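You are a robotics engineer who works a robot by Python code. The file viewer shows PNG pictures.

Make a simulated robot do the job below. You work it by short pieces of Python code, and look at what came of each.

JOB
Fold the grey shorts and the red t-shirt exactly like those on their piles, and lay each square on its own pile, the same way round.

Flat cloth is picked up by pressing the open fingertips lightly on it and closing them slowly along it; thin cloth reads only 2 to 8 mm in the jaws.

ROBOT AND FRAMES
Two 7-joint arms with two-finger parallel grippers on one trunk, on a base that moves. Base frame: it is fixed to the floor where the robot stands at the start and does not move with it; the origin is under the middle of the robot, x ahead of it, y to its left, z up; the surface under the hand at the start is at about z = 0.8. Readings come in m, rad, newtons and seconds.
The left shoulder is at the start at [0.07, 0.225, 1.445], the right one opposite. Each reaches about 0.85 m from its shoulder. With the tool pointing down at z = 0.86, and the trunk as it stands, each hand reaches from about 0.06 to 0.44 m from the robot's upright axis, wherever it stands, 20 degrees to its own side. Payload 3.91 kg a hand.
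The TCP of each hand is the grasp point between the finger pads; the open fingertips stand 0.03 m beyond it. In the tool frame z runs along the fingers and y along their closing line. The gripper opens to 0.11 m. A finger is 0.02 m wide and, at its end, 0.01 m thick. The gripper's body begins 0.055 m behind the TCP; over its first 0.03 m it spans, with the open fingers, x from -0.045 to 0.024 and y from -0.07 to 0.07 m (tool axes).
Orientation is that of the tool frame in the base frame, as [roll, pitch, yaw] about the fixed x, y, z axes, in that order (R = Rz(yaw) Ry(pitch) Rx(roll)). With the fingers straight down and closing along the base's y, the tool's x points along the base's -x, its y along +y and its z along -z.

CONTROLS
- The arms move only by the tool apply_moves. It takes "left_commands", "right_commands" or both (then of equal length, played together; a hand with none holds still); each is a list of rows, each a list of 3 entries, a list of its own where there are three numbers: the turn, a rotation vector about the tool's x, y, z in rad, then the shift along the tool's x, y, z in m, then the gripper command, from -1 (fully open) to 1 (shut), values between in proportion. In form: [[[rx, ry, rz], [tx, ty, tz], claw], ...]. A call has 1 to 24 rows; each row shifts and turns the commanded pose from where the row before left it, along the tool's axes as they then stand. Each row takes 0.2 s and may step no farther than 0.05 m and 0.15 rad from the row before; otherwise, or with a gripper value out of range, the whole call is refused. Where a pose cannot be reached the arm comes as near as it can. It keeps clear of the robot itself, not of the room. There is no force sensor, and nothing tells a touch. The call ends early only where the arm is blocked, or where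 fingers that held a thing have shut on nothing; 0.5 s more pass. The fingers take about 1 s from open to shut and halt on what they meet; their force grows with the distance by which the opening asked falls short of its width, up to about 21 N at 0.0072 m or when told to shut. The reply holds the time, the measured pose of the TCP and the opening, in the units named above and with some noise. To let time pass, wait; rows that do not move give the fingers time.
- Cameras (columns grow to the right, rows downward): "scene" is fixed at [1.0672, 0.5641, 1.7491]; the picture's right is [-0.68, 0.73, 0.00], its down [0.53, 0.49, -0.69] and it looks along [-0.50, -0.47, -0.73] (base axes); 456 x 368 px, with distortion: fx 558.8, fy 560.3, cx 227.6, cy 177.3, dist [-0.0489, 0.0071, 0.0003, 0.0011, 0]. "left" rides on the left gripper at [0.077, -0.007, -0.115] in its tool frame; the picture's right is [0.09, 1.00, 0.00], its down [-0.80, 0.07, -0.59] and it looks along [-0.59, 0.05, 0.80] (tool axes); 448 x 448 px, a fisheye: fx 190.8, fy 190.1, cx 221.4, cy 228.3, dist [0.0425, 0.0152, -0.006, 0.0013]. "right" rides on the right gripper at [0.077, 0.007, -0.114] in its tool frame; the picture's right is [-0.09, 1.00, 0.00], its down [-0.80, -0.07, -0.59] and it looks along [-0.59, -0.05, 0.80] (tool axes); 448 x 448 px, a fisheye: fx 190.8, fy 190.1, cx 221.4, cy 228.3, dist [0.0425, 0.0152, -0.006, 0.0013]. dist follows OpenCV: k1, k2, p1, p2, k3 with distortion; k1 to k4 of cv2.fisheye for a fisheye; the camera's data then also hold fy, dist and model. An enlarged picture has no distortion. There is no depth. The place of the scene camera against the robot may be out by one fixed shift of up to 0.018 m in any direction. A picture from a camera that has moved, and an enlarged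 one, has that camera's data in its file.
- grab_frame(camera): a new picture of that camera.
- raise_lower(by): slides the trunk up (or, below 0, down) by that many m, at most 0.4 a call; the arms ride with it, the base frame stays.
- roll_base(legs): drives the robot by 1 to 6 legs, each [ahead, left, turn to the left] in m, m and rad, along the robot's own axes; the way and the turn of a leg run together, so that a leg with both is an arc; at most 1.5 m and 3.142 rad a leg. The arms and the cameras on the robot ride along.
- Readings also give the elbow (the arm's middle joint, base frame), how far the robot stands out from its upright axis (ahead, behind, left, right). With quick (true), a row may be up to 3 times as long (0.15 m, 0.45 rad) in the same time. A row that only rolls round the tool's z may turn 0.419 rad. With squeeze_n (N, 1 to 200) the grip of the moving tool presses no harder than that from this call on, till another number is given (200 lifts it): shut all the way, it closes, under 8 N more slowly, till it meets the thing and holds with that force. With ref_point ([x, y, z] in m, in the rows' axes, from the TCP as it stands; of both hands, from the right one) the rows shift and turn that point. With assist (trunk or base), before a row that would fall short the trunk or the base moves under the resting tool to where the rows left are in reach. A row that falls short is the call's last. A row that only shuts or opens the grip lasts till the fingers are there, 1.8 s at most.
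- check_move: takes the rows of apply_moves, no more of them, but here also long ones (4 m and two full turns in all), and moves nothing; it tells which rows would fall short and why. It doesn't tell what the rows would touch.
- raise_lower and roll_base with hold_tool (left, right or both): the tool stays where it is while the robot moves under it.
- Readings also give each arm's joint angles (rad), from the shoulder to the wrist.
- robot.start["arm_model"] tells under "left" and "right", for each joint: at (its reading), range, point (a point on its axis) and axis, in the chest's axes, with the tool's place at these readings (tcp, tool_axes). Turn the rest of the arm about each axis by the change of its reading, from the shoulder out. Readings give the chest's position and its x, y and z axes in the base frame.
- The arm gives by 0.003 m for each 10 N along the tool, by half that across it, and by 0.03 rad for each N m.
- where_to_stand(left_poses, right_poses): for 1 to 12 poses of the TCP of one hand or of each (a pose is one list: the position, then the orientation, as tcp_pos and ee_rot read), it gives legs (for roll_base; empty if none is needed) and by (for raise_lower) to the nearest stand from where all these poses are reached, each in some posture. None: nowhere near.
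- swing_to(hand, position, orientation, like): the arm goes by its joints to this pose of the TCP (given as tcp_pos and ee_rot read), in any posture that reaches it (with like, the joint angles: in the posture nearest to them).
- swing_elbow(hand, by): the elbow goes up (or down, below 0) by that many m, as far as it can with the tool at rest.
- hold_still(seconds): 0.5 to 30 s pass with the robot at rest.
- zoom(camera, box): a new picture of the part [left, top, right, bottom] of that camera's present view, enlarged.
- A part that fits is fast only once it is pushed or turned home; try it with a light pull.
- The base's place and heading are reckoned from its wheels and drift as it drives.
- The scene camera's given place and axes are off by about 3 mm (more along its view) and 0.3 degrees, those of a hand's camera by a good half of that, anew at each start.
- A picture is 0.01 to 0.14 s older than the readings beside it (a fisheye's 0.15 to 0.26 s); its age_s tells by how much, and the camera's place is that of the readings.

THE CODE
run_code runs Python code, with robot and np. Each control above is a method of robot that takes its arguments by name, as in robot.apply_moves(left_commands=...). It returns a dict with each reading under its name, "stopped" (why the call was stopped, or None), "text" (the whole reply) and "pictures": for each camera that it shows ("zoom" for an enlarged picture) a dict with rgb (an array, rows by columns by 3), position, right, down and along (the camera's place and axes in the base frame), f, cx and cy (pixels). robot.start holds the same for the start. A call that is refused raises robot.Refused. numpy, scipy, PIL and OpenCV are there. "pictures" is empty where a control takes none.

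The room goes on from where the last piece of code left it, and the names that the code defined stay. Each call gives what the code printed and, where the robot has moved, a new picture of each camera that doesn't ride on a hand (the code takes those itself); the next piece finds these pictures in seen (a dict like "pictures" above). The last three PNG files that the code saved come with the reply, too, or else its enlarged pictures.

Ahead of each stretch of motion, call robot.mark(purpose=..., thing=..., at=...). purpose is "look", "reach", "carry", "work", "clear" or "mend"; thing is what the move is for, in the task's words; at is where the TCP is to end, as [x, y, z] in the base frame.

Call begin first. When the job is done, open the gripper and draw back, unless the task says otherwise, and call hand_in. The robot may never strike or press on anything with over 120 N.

Request:
begin()

```text
The code runs in /workdir/runs/start0.
clock: 0.0
left_tcp_pos: [0.4718, 0.2285, 1.1335]
left_ee_rot: [-3.138, 0.0, -3.142]
left_opening: 0.11
left_joint angles: [1.819, 0.812, -2.051, 1.806, -1.239, 0.096, 2.541]
left_elbow: [0.285, 0.43, 1.49]
right_tcp_pos: [0.4176, -0.1487, 1.0124]
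right_ee_rot: [-3.14, -0.002, -3.142]
right_opening: 0.11
right_joint angles: [-0.073, -0.117, -0.033, 1.85, -0.529, -1.81, 0.541]
right_elbow: [0.068, -0.189, 1.146]
trunk travel left (down, up): [-0.94, 0.0]
robot x, y, heading: [0.0011, 0.0019, 0.004]
stands out: [0.52, 0.26, 0.51, 0.28]
chest position: [0.0051, 0.0012, 1.4448]
chest axes: [[1.0, 0.0, -0.0035], [0.0, 1.0, -0.0009], [0.0035, 0.0009, 1.0]]
at 0 s; pictures: scene
```

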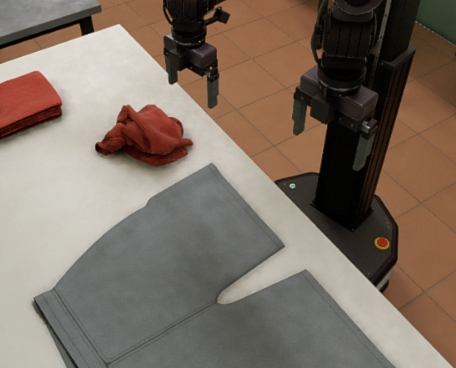

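```python
from PIL import Image
import cv2, os
print(os.getcwd())
print(robot.start.keys())
def save(p,name,scale=2):
    im=Image.fromarray(np.asarray(p['rgb']).astype(np.uint8))
    if scale!=1: im=im.resize((im.width*scale,im.height*scale),Image.LANCZOS)
    im.save(name)
P={}
for c in ['scene','left','right']:
    r=robot.grab_frame(camera=c)
    P[c]=r['pictures'][c]
    print({k:v for k,v in P[c].items() if k!='rgb'})
    save(P[c],c+'0.png')
print(robot.start['arm_model'])
print(r['text'])
```

```text
/workdir/runs/start0
dict_keys(['stopped', 'text', 'clock', 'left_tcp_pos', 'left_ee_rot', 'left_opening', 'left_joint angles', 'left_elbow', 'right_tcp_pos', 'right_ee_rot', 'right_opening', 'right_joint angles', 'right_elbow', 'trunk travel left (down, up)', 'robot x, y, heading', 'stands out', 'chest position', 'chest axes', 'pictures', 'arm_model'])
{'position': array([1.0672, 0.5641, 1.7491]), 'right': array([-0.6795,  0.7337,  0.    ]), 'down': array([ 0.5334,  0.4939, -0.6867]), 'along': array([-0.5039, -0.4666, -0.7269]), 'f': 558.8, 'cx': 227.6, 'cy': 177.3, 'fy': 560.3, 'dist': array([-0.0489,  0.0071,  0.0003,  0.0011,  0.    ]), 'model': 'radial', 'age_s': 0.05}
{'position': array([0.3951, 0.2222, 1.2482]), 'right': array([-0.0882,  0.9961, -0.0024]), 'down': array([0.801 , 0.0723, 0.5943]), 'along': array([ 0.5921,  0.0505, -0.8042]), 'f': 190.8, 'cx': 221.4, 'cy': 228.3, 'fy': 190.1, 'dist': array([ 0.0425,  0.0152, -0.006 ,  0.0013]), 'model': 'fisheye', 'age_s': 0.249}
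{'position': array([ 0.3413, -0.1423,  1.1269]), 'right': array([ 0.0881,  0.9961, -0.0012]), 'down': array([ 0.8013, -0.0702,  0.5941]), 'along': array([ 0.5918, -0.0533, -0.8044]), 'f': 190.8, 'cx': 221.4, 'cy': 228.3, 'fy': 190.1, 'dist': array([ 0.0425,  0.0152, -0.006 ,  0.0013]), 'model': 'fisheye', 'age_s': 0.198}
{'left': {'at': [1.81846, 0.81105, -2.05059, 1.80642, -1.23901, 0.09512, 2.5419], 'range': [[-1.15192, 2.96706], [-0.40143, 2.56563], [-2.56563, 2.56563], [0.03491, 2.51327], [-1.46608, 1.46608], [-2.00713, 2.00713], [-3.00197, 3.00197]], 'point': [[0.0649, 0.1538, 0.0006], [0.0649, 0.2238, 0.0006], [0.125, 0.289, 0.0161], [0.2798, 0.429, 0.0464], [0.4563, 0.2228, -0.0428], [0.4626, 0.2267, -0.1174], [0.463, 0.2267, -0.1724]], 'axis': [[0.0, -1.0, -0.0009], [-0.2485, -0.0008, 0.9686], [-0.6671, -0.7249, -0.1718], [-0.1037, 0.3187, -0.9422], [-0.8209, -0.5622, -0.0998], [-0.5647, 0.8253, -0.0044], [-0.0065, 0.0009, 1.0]], 'slides': [False, False, False, False, False, False, False], 'tcp': [0.4639, 0.2265, -0.3074], 'tool_axes': [[-1.0, -0.0004, -0.0065], [-0.0004, 1.0, -0.0009], [0.0065, -0.0009, -1.0]]}, 'right': {'at': [-0.07295, -0.11711, -0.03334, 1.85022, -0.52831, -1.81008, 0.54053], 'range': [[-1.15192, 2.96706], [-0.40143, 2.56563], [-2.56563, 2.56563], [0.03491, 2.51327], [-1.46608, 1.46608], [-2.00713, 2.00713], [-3.00197, 3.00197]], 'point': [[0.0649, -0.1562, 0.0003], [0.0649, -0.2262, 0.0002], [0.0587, -0.2156, -0.0889], [0.0642, -0.1903, -0.2983], [0.347, -0.188, -0.2577], [0.4094, -0.1505, -0.2396], [0.4097, -0.1505, -0.2946]], 'axis': [[0.0, -1.0, -0.0009], [-0.9976, -0.0001, 0.0694], [-0.0689, 0.1177, -0.9907], [0.0251, -0.9925, -0.1197], [0.2089, 0.1223, -0.9703], [0.5144, -0.8575, 0.0027], [0.0058, 0.0003, -1.0]], 'slides': [False, False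, False, False, False, False, False], 'tcp': [0.4105, -0.1505, -0.4296], 'tool_axes': [[-1.0, 0.0002, -0.0058], [0.0002, 1.0, 0.0003], [0.0058, 0.0003, -1.0]]}}
taken
at 0 s; pictures: scene0.png, left0.png, right0.png
```

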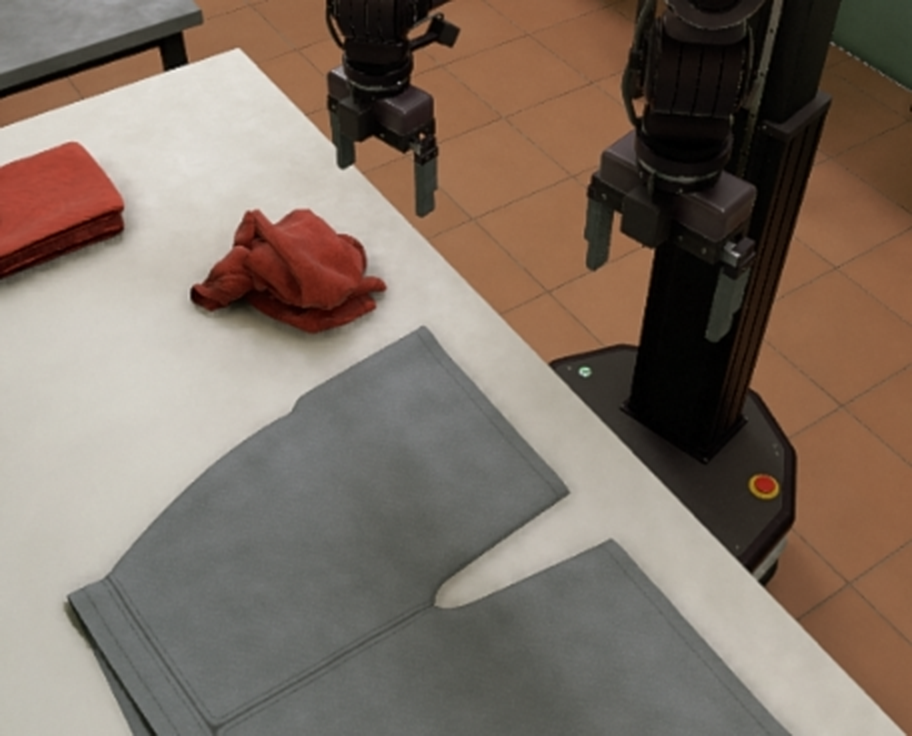

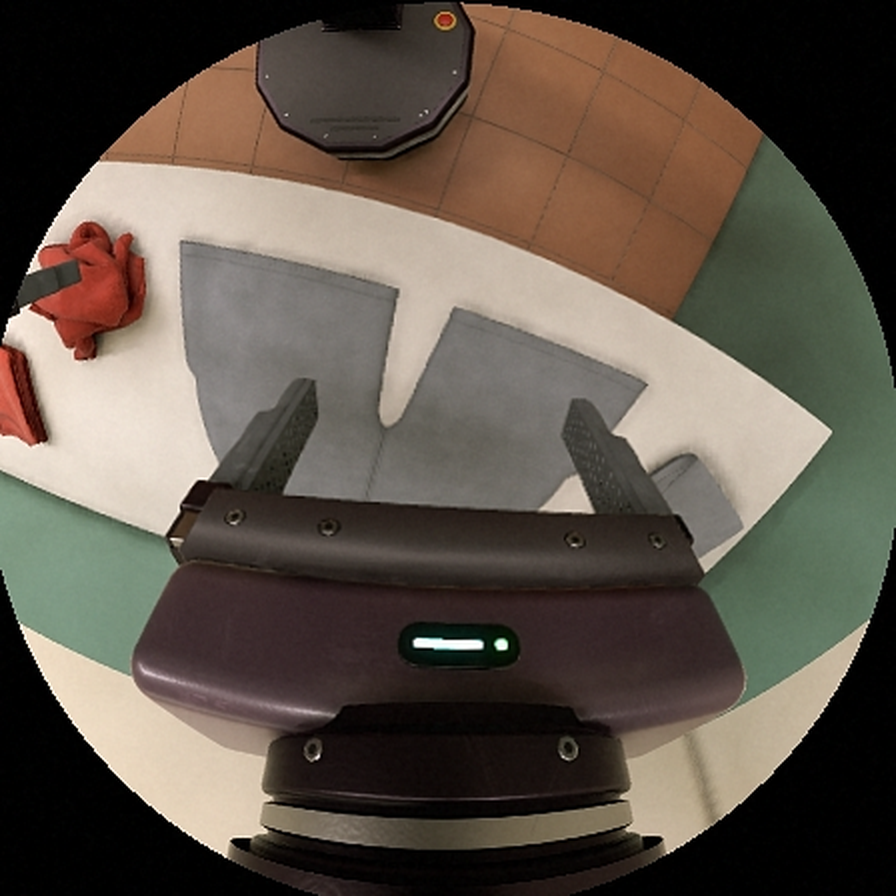

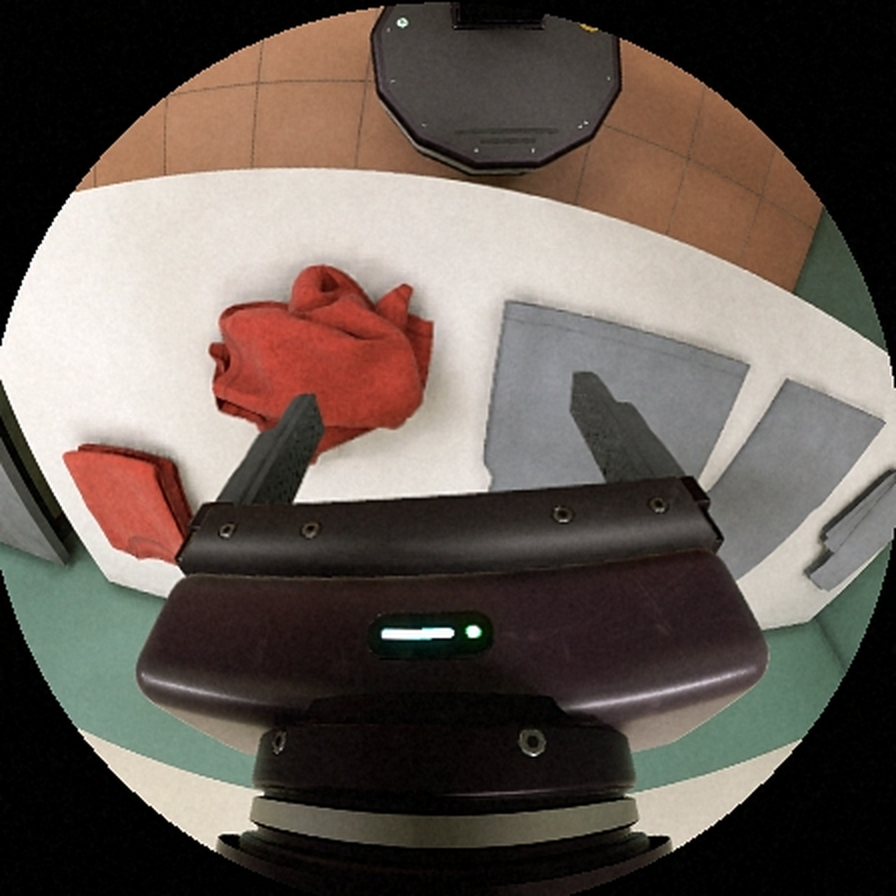

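```python
from scipy.spatial.transform import Rotation as Rot
from PIL import ImageDraw
def proj(p,X):
    X=np.asarray(X,float); d=X-p['position']
    x=d@p['right']; y=d@p['down']; z=d@p['along']
    m=p.get('model',None); fy=p.get('fy',p['f'])
    if m=='fisheye':
        r=np.hypot(x,y); th=np.arctan2(r,z); k=p['dist']
        td=th*(1+k[0]*th**2+k[1]*th**4+k[2]*th**6+k[3]*th**8)
        s=td/np.maximum(r,1e-9)
        u=p['f']*x*s+p['cx']; v=fy*y*s+p['cy']
        bad=th>1.45
    else:
        zz=np.maximum(z,1e-6); a=x/zz;b=y/zz
        if m=='radial':
            k1,k2,p1,p2,k3=p['dist']; r2=a*a+b*b; f=1+k1*r2+k2*r2**2+k3*r2**3
            a,b=a*f+2*p1*a*b+p2*(r2+2*a*a), b*f+p1*(r2+2*b*b)+2*p2*a*b
        u=p['f']*a+p['cx']; v=fy*b+p['cy']; bad=z<=0
    u=np.where(bad,-1e4,u); v=np.where(bad,-1e4,v)
    return np.stack([u,v],-1)
def ray(p,uv):
    m=p.get('model',None); fy=p.get('fy',p['f'])
    K=np.array([[p['f'],0,p['cx']],[0,fy,p['cy']],[0,0,1.]])
    if m=='fisheye':
        a=(uv[0]-p['cx'])/p['f']; b=(uv[1]-p['cy'])/fy; td=np.hypot(a,b); k=p['dist']; th=td
        for i in range(30):
            th=td/(1+k[0]*th**2+k[1]*th**4+k[2]*th**6+k[3]*th**8)
        d=np.array([a/td*np.sin(th),b/td*np.sin(th),np.cos(th)])
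    elif m=='radial':
        q=cv2.undistortPoints(np.array([[uv]],float),K,np.array(p['dist'],float))[0,0]; d=np.array([q[0],q[1],1])
    else:
        d=np.array([(uv[0]-p['cx'])/p['f'],(uv[1]-p['cy'])/fy,1])
    d=d[0]*p['right']+d[1]*p['down']+d[2]*p['along']
    return d/np.linalg.norm(d)
def hit(p,uv,z=0.8):
    d=ray(p,uv); t=(z-p['position'][2])/d[2]; return p['position']+t*d
def tri(obs):
    A=np.zeros((3,3));b=np.zeros(3)
    for p,uv in obs:
        d=ray(p,uv); M=np.eye(3)-np.outer(d,d); A+=M; b+=M@p['position']
    X=np.linalg.solve(A,b)
    res=[np.linalg.norm(np.cross(X-p['position'],ray(p,uv))) for p,uv in obs]
    return X,np.round(res,4)
def ortho(p,xr=(0.2,1.2),yr=(-0.9,1.1),z=0.8,res=0.002,grid=0.1,name=None,pts=None):
    # picture: up = +x, left = +y
    xs=np.arange(xr[1],xr[0],-res); ys=np.arange(yr[1],yr[0],-res)
    XX,YY=np.meshgrid(xs,ys,indexing='ij')
    uv=proj(p,np.stack([XX,YY,np.full_like(XX,z)],-1)).astype(np.float32)
    im=cv2.remap(np.asarray(p['rgb']).astype(np.uint8),uv[...,0],uv[...,1],cv2.INTER_CUBIC)
    if name is None: return im
    I=Image.fromarray(im); D=ImageDraw.Draw(I,'RGBA')
    if grid:
        for x in np.arange(np.ceil(xr[0]/grid-1e-6)*grid,xr[1]+1e-6,grid):
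            v=(xr[1]-x)/res; D.line([(0,v),(I.width,v)],fill=(0,0,255,60)); D.text((2,v),'%.2f'%x,fill=(0,0,255,255))
        for y in np.arange(np.ceil(yr[0]/grid-1e-6)*grid,yr[1]+1e-6,grid):
            u=(yr[1]-y)/res; D.line([(u,0),(u,I.height)],fill=(0,0,255,60)); D.text((u+2,2),'%.2f'%y,fill=(0,0,255,255))
    if pts is not None:
        for q in pts:
            u=(yr[1]-q[1])/res; v=(xr[1]-q[0])/res; D.ellipse([u-3,v-3,u+3,v+3],outline=(0,255,0,255))
    I.save(name); return im
for c in P: ortho(P[c],name='o_'+c+'.png',res=0.0016)
```

```text
at 0 s; pictures: o_scene.png, o_left.png, o_right.png
```

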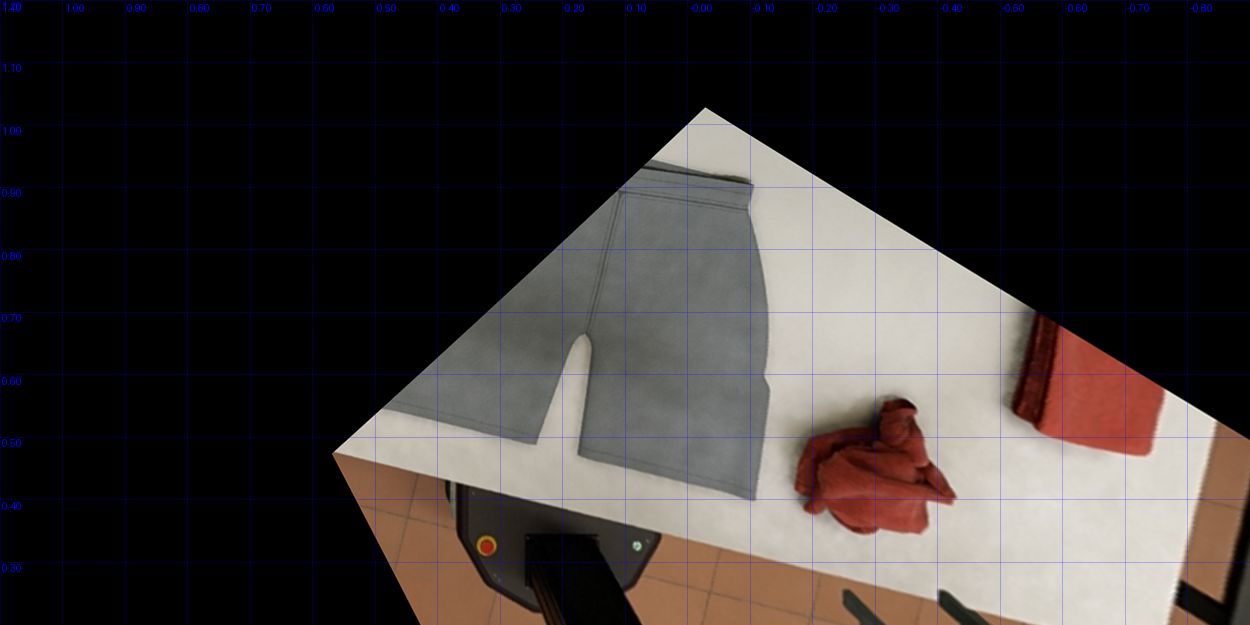

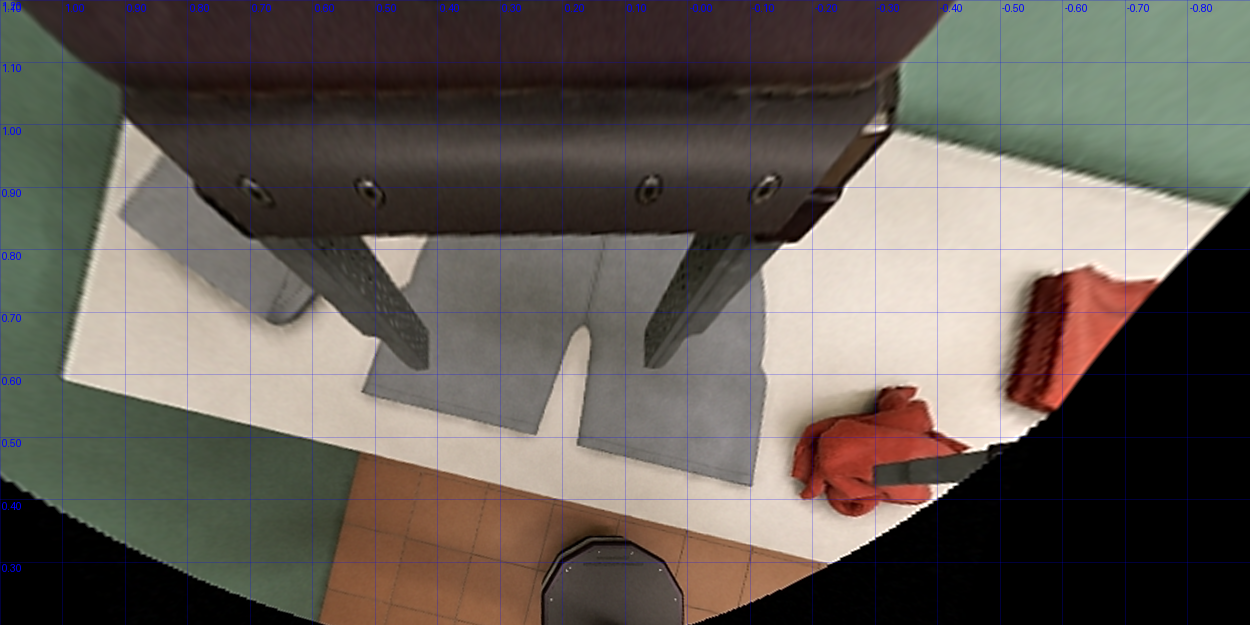

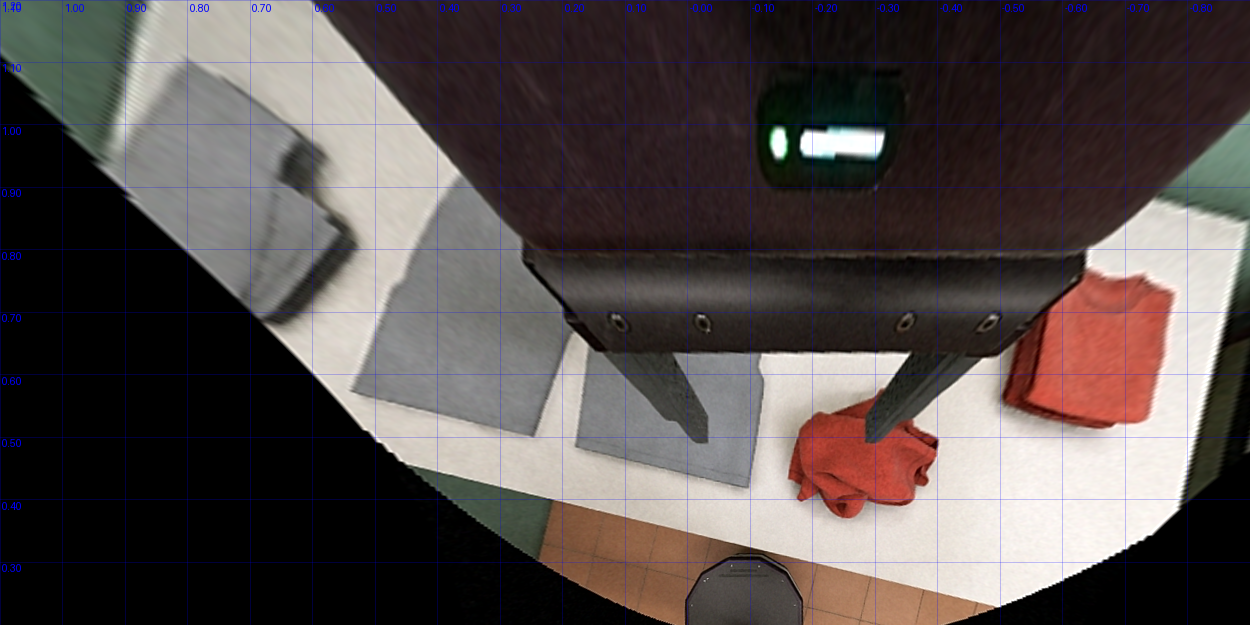

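```python
Z={}
for n,c,b in [('gp_r','right',[385,215,448,305]),('gp_l','left',[305,205,395,295]),('rp_r','right',[20,205,110,295])]:
    r=robot.zoom(camera=c,box=b); Z[n]=r['pictures']['zoom']; print({k:v for k,v in Z[n].items() if k!='rgb'},Z[n]['rgb'].shape); save(Z[n],n+'.png',2)
```

```text
{'position': array([ 0.3413, -0.1423,  1.1269]), 'right': array([ 0.0881,  0.9961, -0.0012]), 'down': array([ 0.8013, -0.0702,  0.5941]), 'along': array([ 0.5918, -0.0533, -0.8044]), 'f': 197.9, 'cx': 23.6, 'cy': 23.6, 'age_s': 0.198} (448, 448, 3)
{'position': array([0.3951, 0.2222, 1.2482]), 'right': array([-0.0882,  0.9961, -0.0024]), 'down': array([0.801 , 0.0723, 0.5943]), 'along': array([ 0.5921,  0.0505, -0.8042]), 'f': 565.1, 'cx': -263.5, 'cy': 132.4, 'age_s': 0.249} (448, 448, 3)
{'position': array([ 0.3413, -0.1423,  1.1269]), 'right': array([ 0.0881,  0.9961, -0.0012]), 'down': array([ 0.8013, -0.0702,  0.5941]), 'along': array([ 0.5918, -0.0533, -0.8044]), 'f': 446.2, 'cx': 738.4, 'cy': 142.0, 'age_s': 0.198} (448, 448, 3)
at 0 s; pictures: gp_r.png, gp_l.png, rp_r.png
```

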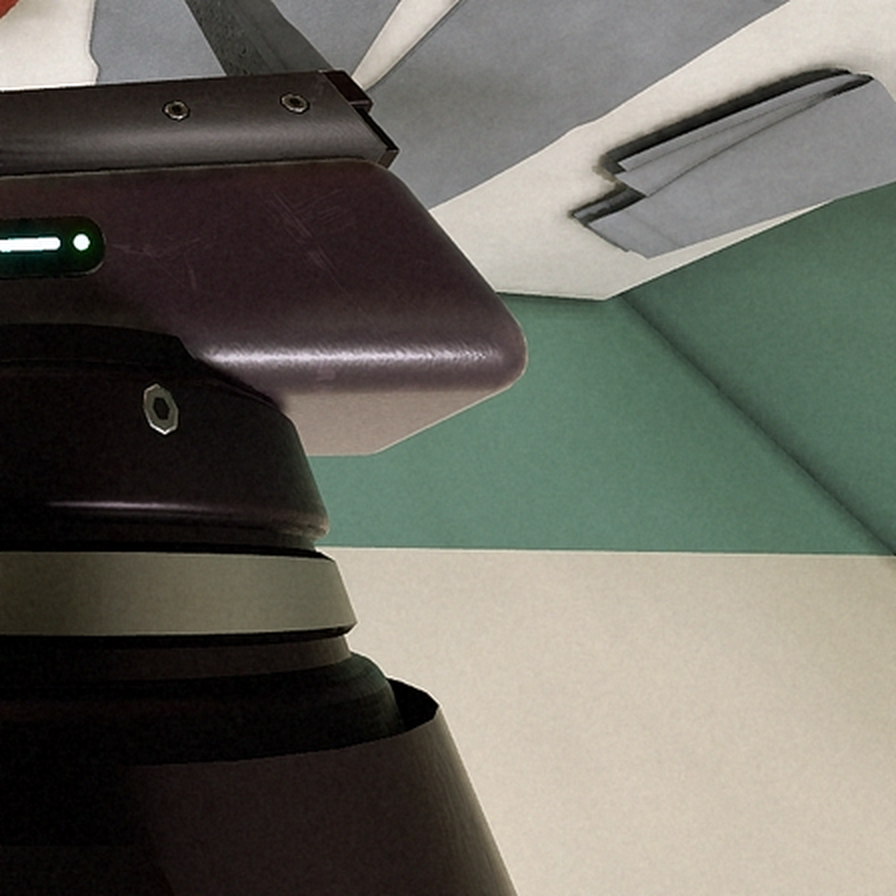

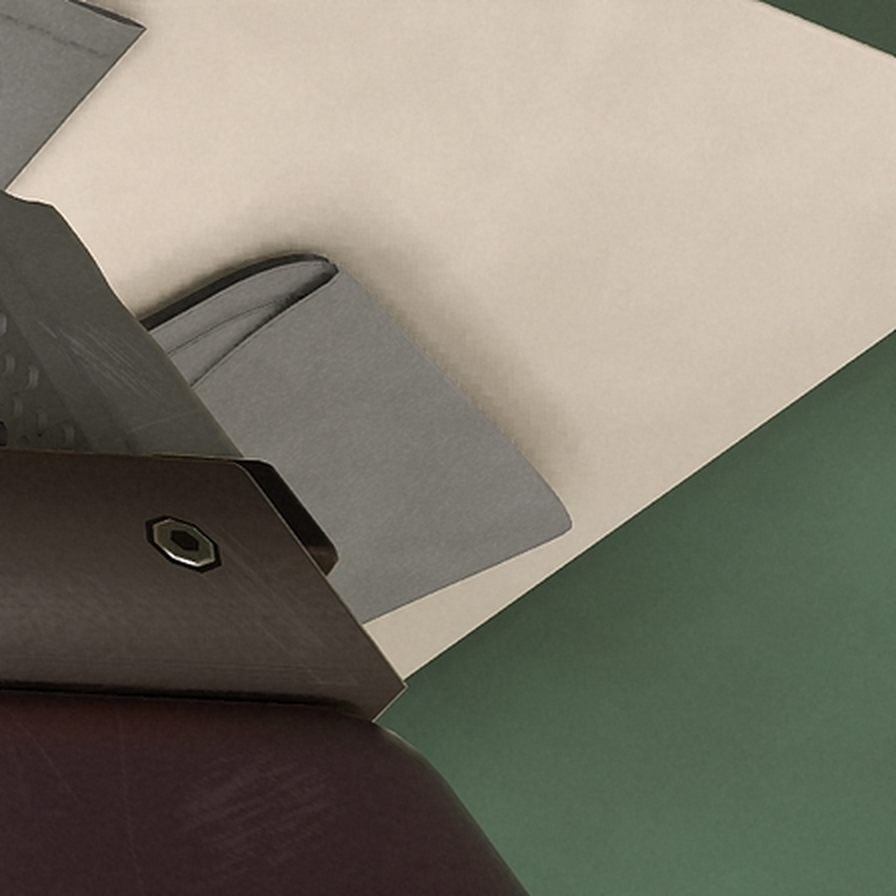

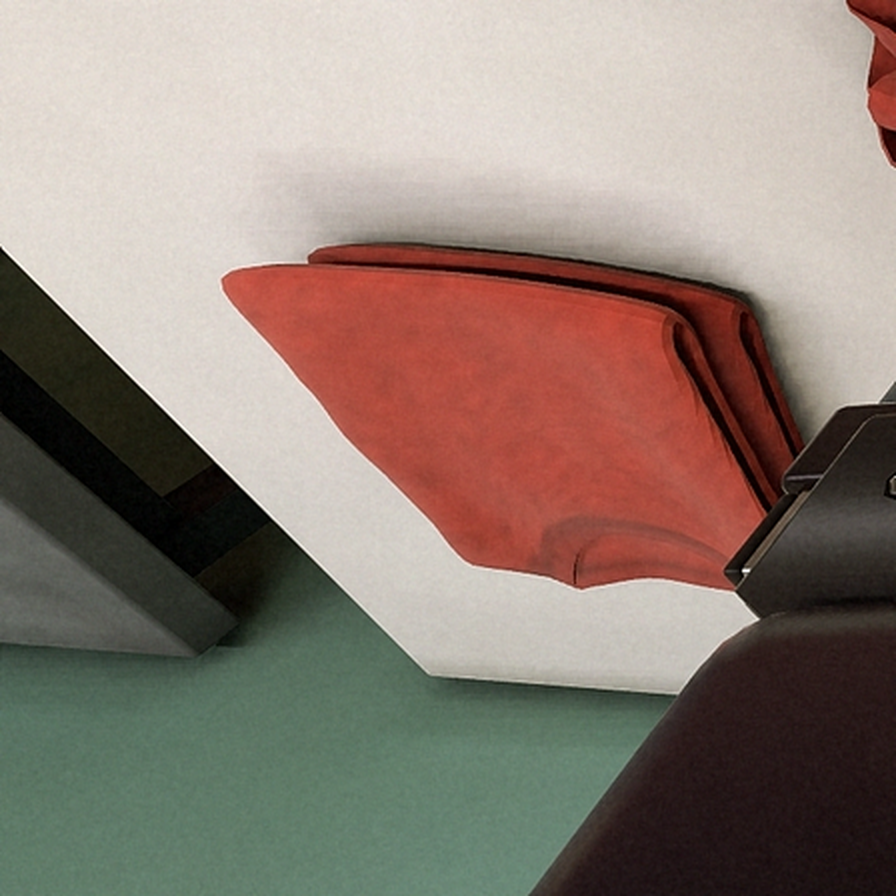

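```python
for n,c,b in [('rp_s','scene',[0,60,85,145]),('ts_s','scene',[85,80,205,200]),('gp_r2','right',[395,235,445,300])]:
    r=robot.zoom(camera=c,box=b); Z[n]=r['pictures']['zoom']; print({k:v for k,v in Z[n].items() if k!='rgb'},Z[n]['rgb'].shape); save(Z[n],n+'.png',2)
```

```text
{'position': array([1.0672, 0.5641, 1.7491]), 'right': array([-0.6795,  0.7337,  0.    ]), 'down': array([ 0.5334,  0.4939, -0.6867]), 'along': array([-0.5039, -0.4666, -0.7269]), 'f': 2420.2, 'cx': 1029.0, 'cy': 512.7, 'age_s': 0.05} (373, 456, 3)
{'position': array([1.0672, 0.5641, 1.7491]), 'right': array([-0.6795,  0.7337,  0.    ]), 'down': array([ 0.5334,  0.4939, -0.6867]), 'along': array([-0.5039, -0.4666, -0.7269]), 'f': 1731.4, 'cx': 485.0, 'cy': 302.2, 'age_s': 0.05} (373, 456, 3)
{'position': array([ 0.3413, -0.1423,  1.1269]), 'right': array([ 0.0881,  0.9961, -0.0012]), 'down': array([ 0.8013, -0.0702,  0.5941]), 'along': array([ 0.5918, -0.0533, -0.8044]), 'f': 213.5, 'cx': -10.1, 'cy': -10.1, 'age_s': 0.198} (448, 448, 3)
at 0 s; pictures: rp_s.png, ts_s.png, gp_r2.png
```

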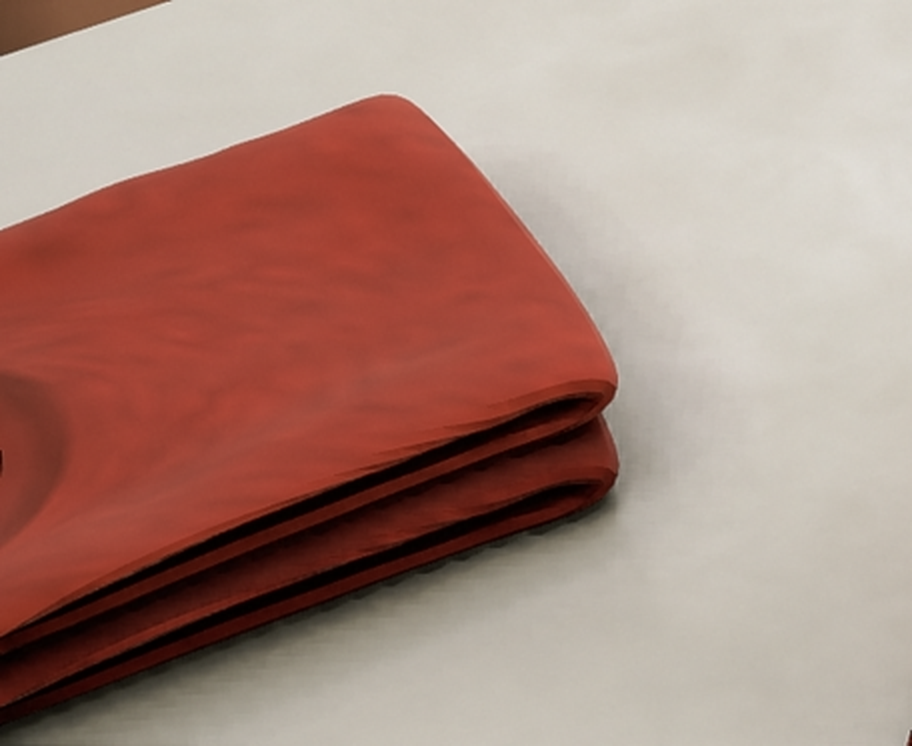

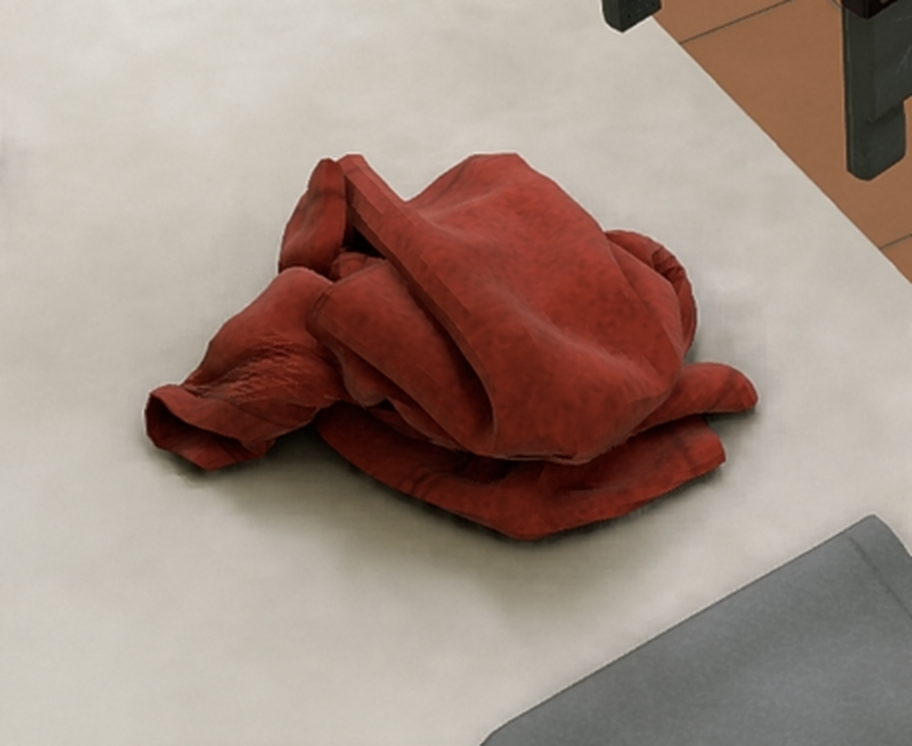

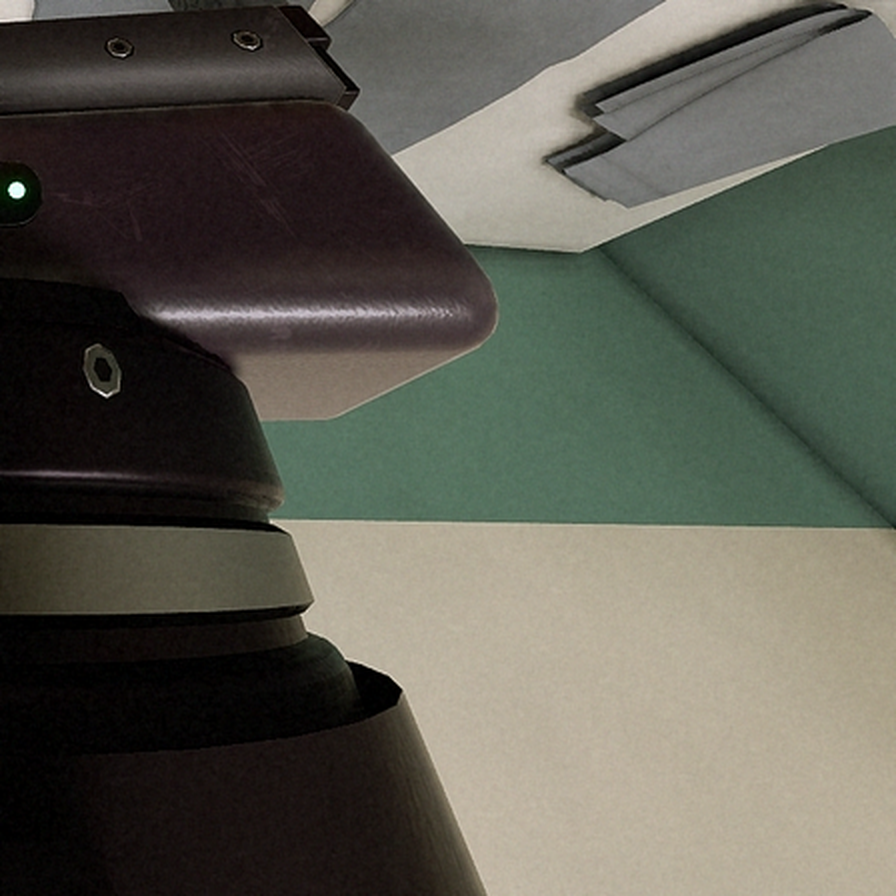

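```python
def zoom_at(cam,X,half,p=None):
    p=p or robot.grab_frame(camera=cam)['pictures'][cam]
    uv=proj(p,X); H,W=p['rgb'].shape[:2]
    l=int(max(0,min(W-2*half,uv[0]-half))); t=int(max(0,min(H-2*half,uv[1]-half)))
    return robot.zoom(camera=cam,box=[l,t,l+2*half,t+2*half])['pictures']['zoom']
def sheet(ims,name,cols=3):
    ims=[Image.fromarray(np.asarray(i).astype(np.uint8)) if not isinstance(i,Image.Image) else i for i in ims]
    w=max(i.width for i in ims);h=max(i.height for i in ims); rows=(len(ims)+cols-1)//cols
    S=Image.new('RGB',(w*min(cols,len(ims)),h*rows))
    for k,i in enumerate(ims): S.paste(i,((k%cols)*w,(k//cols)*h))
    S.save(name)
ZZ={}
for c,h in [('scene',90),('left',65),('right',85)]:
    ZZ[c]=zoom_at(c,np.array([0.51,0.09,0.8]),h,P[c])
    ortho(ZZ[c],xr=(0.35,0.75),yr=(-0.2,0.35),res=0.0005,grid=0.05,name='z_'+c+'.png')
```

```text
at 0 s; pictures: z_scene.png, z_left.png, z_right.png
```

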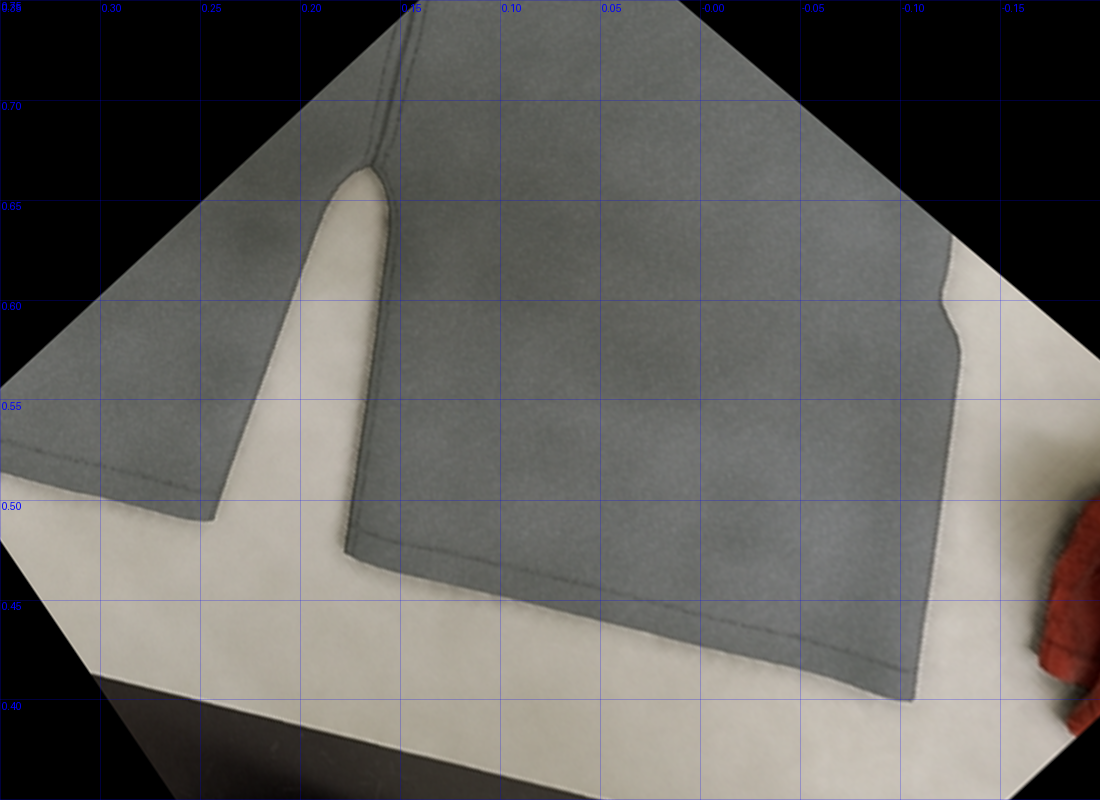

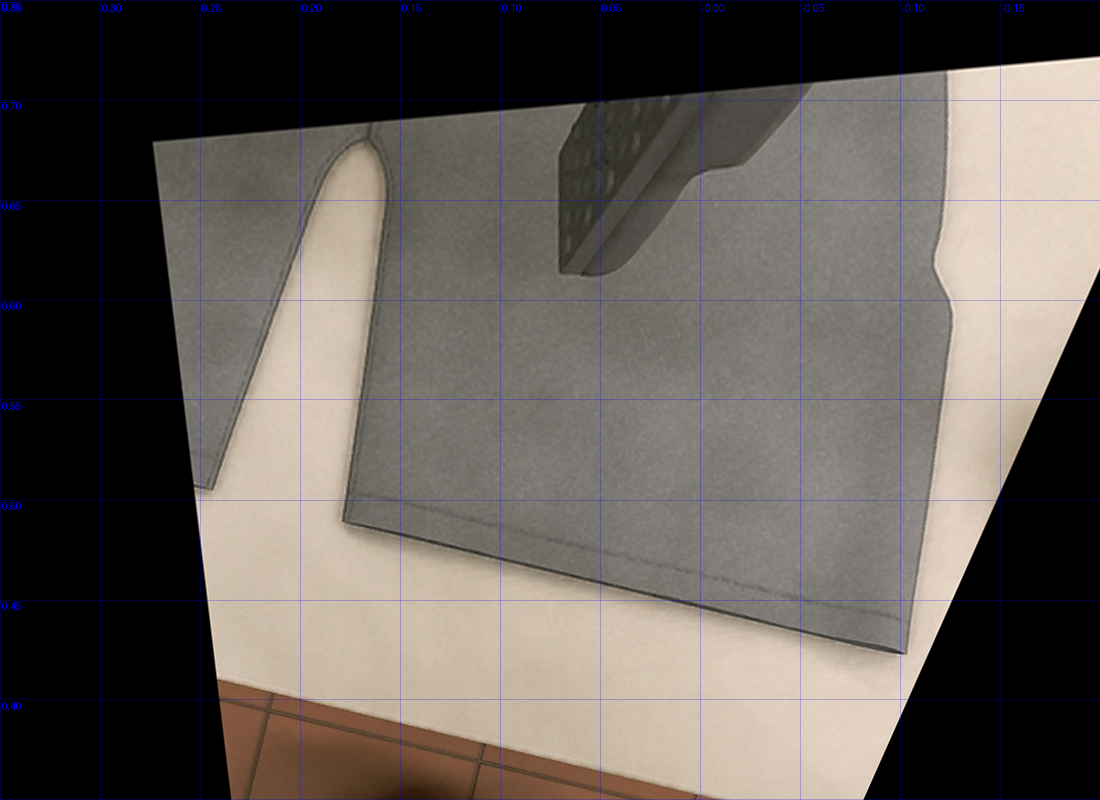

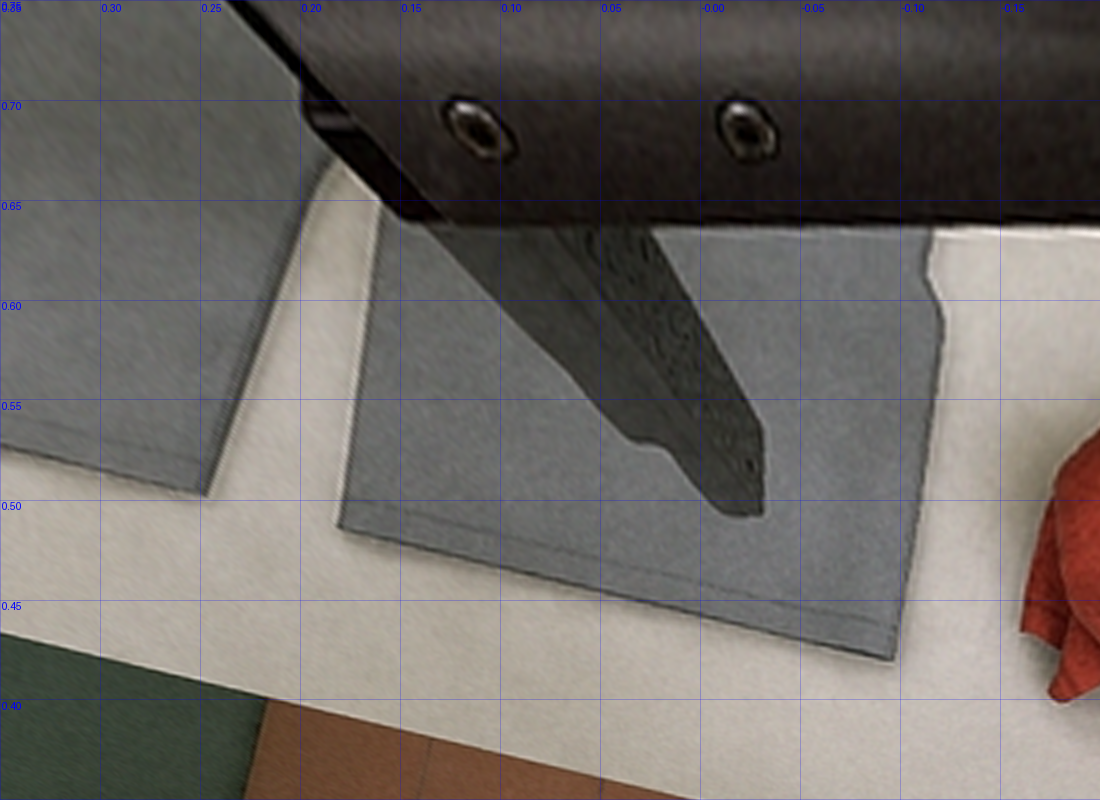

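```python
Z['gp_r3']=robot.zoom(camera='right',box=[403,238,441,296])['pictures']['zoom']
print({k:v for k,v in Z['gp_r3'].items() if k!='rgb'})
ortho(Z['gp_r'],xr=(0.6,1.15),yr=(0.45,1.0),z=0.825,res=0.0006,grid=0.05,name='a.png')
ortho(Z['gp_l'],xr=(0.6,1.15),yr=(0.45,1.0),z=0.825,res=0.0006,grid=0.05,name='b.png')
im=Image.fromarray(Z['gp_r']['rgb'].astype(np.uint8)).crop((270,20,448,150)).resize((178*6,130*6),Image.BICUBIC); im.save('c.png')
```

```text
{'position': array([ 0.3413, -0.1423,  1.1269]), 'right': array([ 0.0881,  0.9961, -0.0012]), 'down': array([ 0.8013, -0.0702,  0.5941]), 'along': array([ 0.5918, -0.0533, -0.8044]), 'f': 215.9, 'cx': -15.2, 'cy': -15.2, 'age_s': 0.198}
at 0 s; pictures: a.png, b.png, c.png
```

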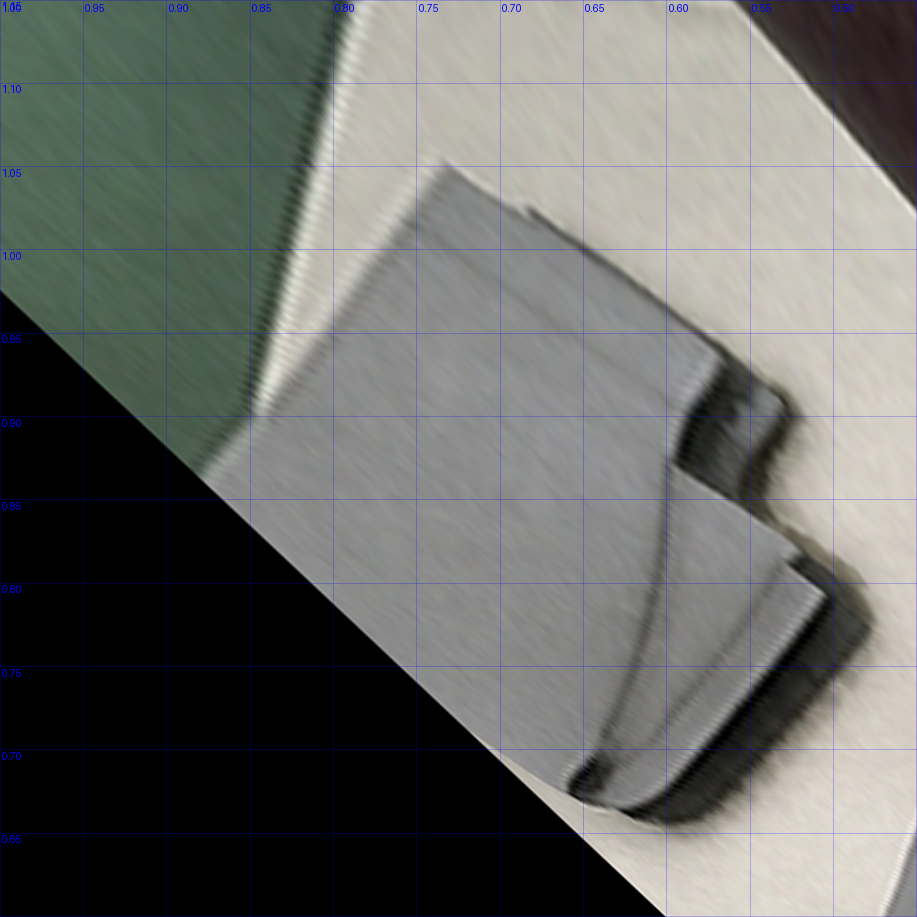

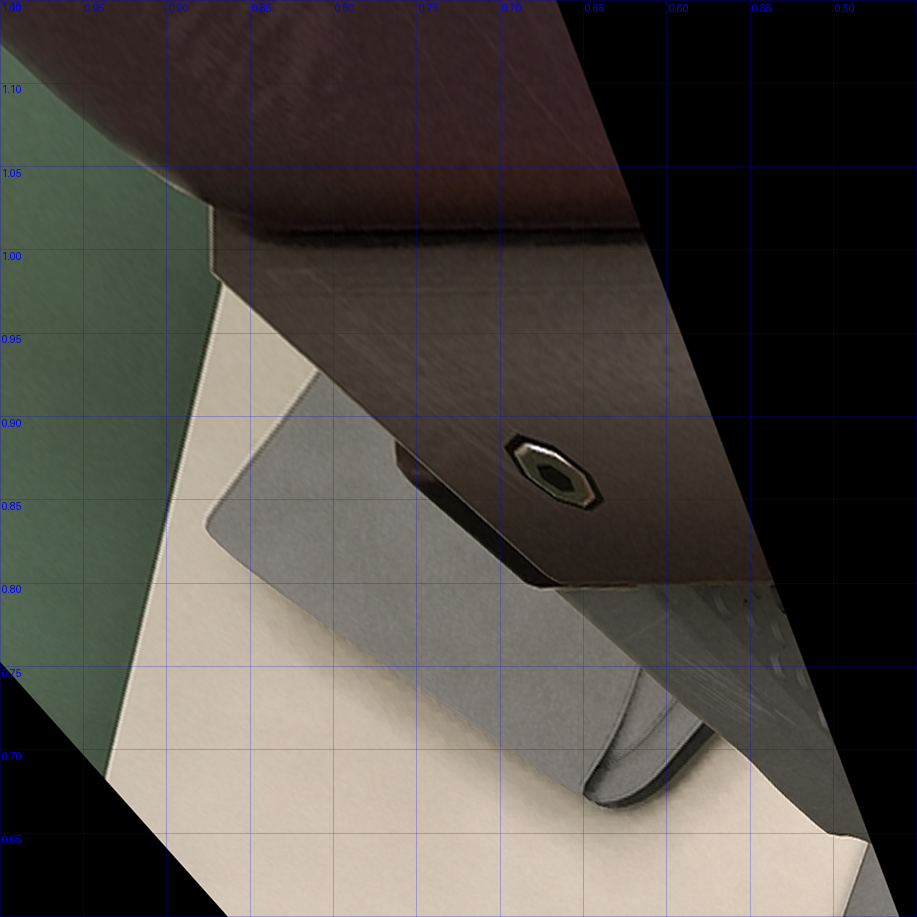

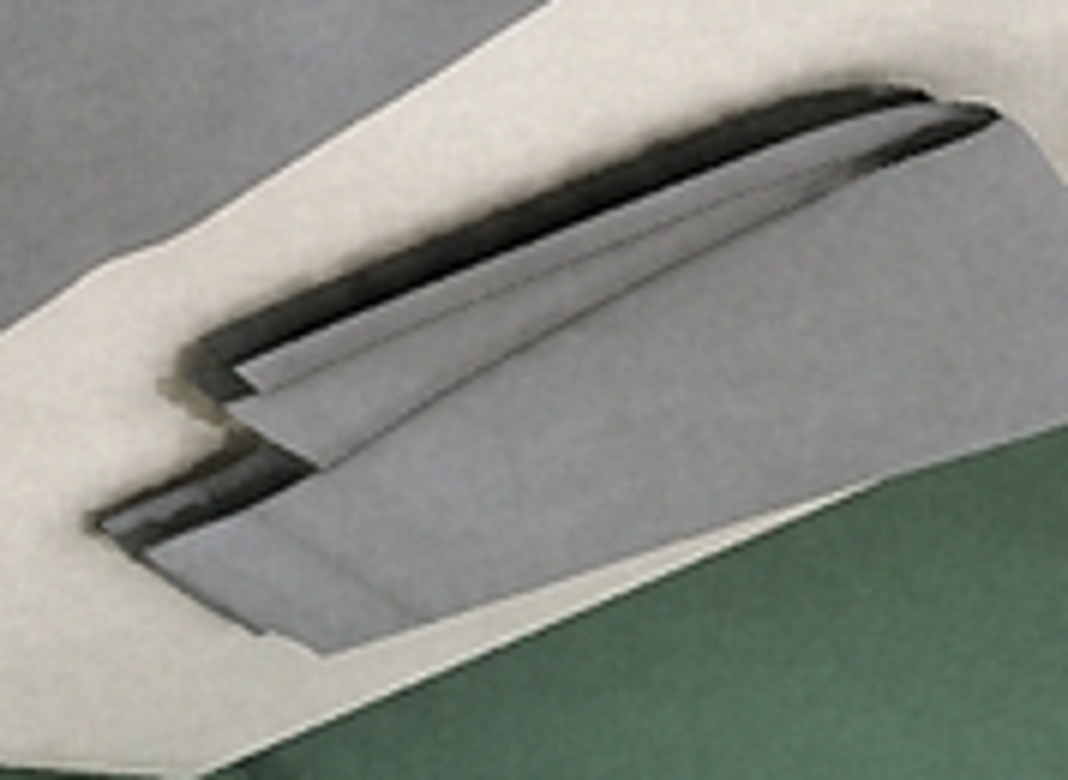

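```python
from scipy.optimize import least_squares
ANG=np.radians(-13.5)
RT=Rot.from_euler('z',ANG).as_matrix()   # table->base
def T2B(p): return RT@np.asarray(p,float)
def B2T(p): return RT.T@np.asarray(p,float)
def camT(p):
    q=dict(p)
    for k in ['position','right','down','along']: q[k]=RT.T@p[k]
    return q
AM=robot.start['arm_model']
def fk(h,q,full=False):
    m=AM[h]; R=np.eye(3); t=np.zeros(3); pts=[]
    for i in range(7):
        a=np.array(m['axis'][i]); a=a/np.linalg.norm(a); p=np.array(m['point'][i])
        pts.append(R@p+t)
        Ri=Rot.from_rotvec(a*(q[i]-m['at'][i])).as_matrix()
        t=R@(p-Ri@p)+t; R=R@Ri
    X=R@np.array(m['tcp'])+t; A=R@np.array(m['tool_axes']).T
    return (X,A,np.array(pts)) if full else (X,A)
for h in AM:
    X,A,pts=fk(h,np.zeros(7),True); print(h,np.round(X,3),'\n',np.round(A,2),'\n',np.round(pts,3))
# column & base from the scene picture
for uv in [(312,204),(353,231),(372,210)]:
    print([np.round(hit(P['scene'],uv,z),3) for z in (0.15,0.2,0.25)])
print(tri([(P['scene'],(382,243)),(P['left'],(222.5,10))]))
ortho(camT(P['left']),xr=(0.2,1.15),yr=(-0.8,1.2),res=0.0016,name='a.png')
ortho(camT(P['right']),xr=(0.2,1.15),yr=(-0.8,1.2),res=0.0016,name='b.png')
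ortho(camT(P['scene']),xr=(0.2,1.15),yr=(-0.8,1.2),res=0.0016,name='c.png')
```

```text
left [ 0.068  0.224 -0.849] 
 [[-1. -0.  0.]
 [-0.  1.  0.]
 [-0.  0. -1.]] 
 [[ 0.065  0.154  0.001]
 [ 0.065  0.224  0.001]
 [ 0.065  0.224 -0.089]
 [ 0.086  0.224 -0.299]
 [ 0.067  0.224 -0.584]
 [ 0.067  0.224 -0.659]
 [ 0.067  0.224 -0.714]]
right [ 0.068 -0.226 -0.85 ] 
 [[-1.  0.  0.]
 [ 0.  1.  0.]
 [-0.  0. -1.]] 
 [[ 0.065 -0.156  0.   ]
 [ 0.065 -0.226  0.   ]
 [ 0.065 -0.226 -0.09 ]
 [ 0.086 -0.226 -0.3  ]
 [ 0.067 -0.226 -0.585]
 [ 0.067 -0.226 -0.66 ]
 [ 0.067 -0.226 -0.715]]
[array([-0.156, -0.135,  0.15 ]), array([-0.118, -0.113,  0.2  ]), array([-0.08 , -0.091,  0.25 ])]
[array([-0.154,  0.051,  0.15 ]), array([-0.116,  0.067,  0.2  ]), array([-0.078,  0.084,  0.25 ])]
[array([-0.285,  0.048,  0.15 ]), array([-0.243,  0.064,  0.2  ]), array([-0.201,  0.08 ,  0.25 ])]
(array([-0.06089126,  0.18999101,  0.29528098]), array([0.0068, 0.0068]))
at 0 s; pictures: a.png, b.png, c.png
```

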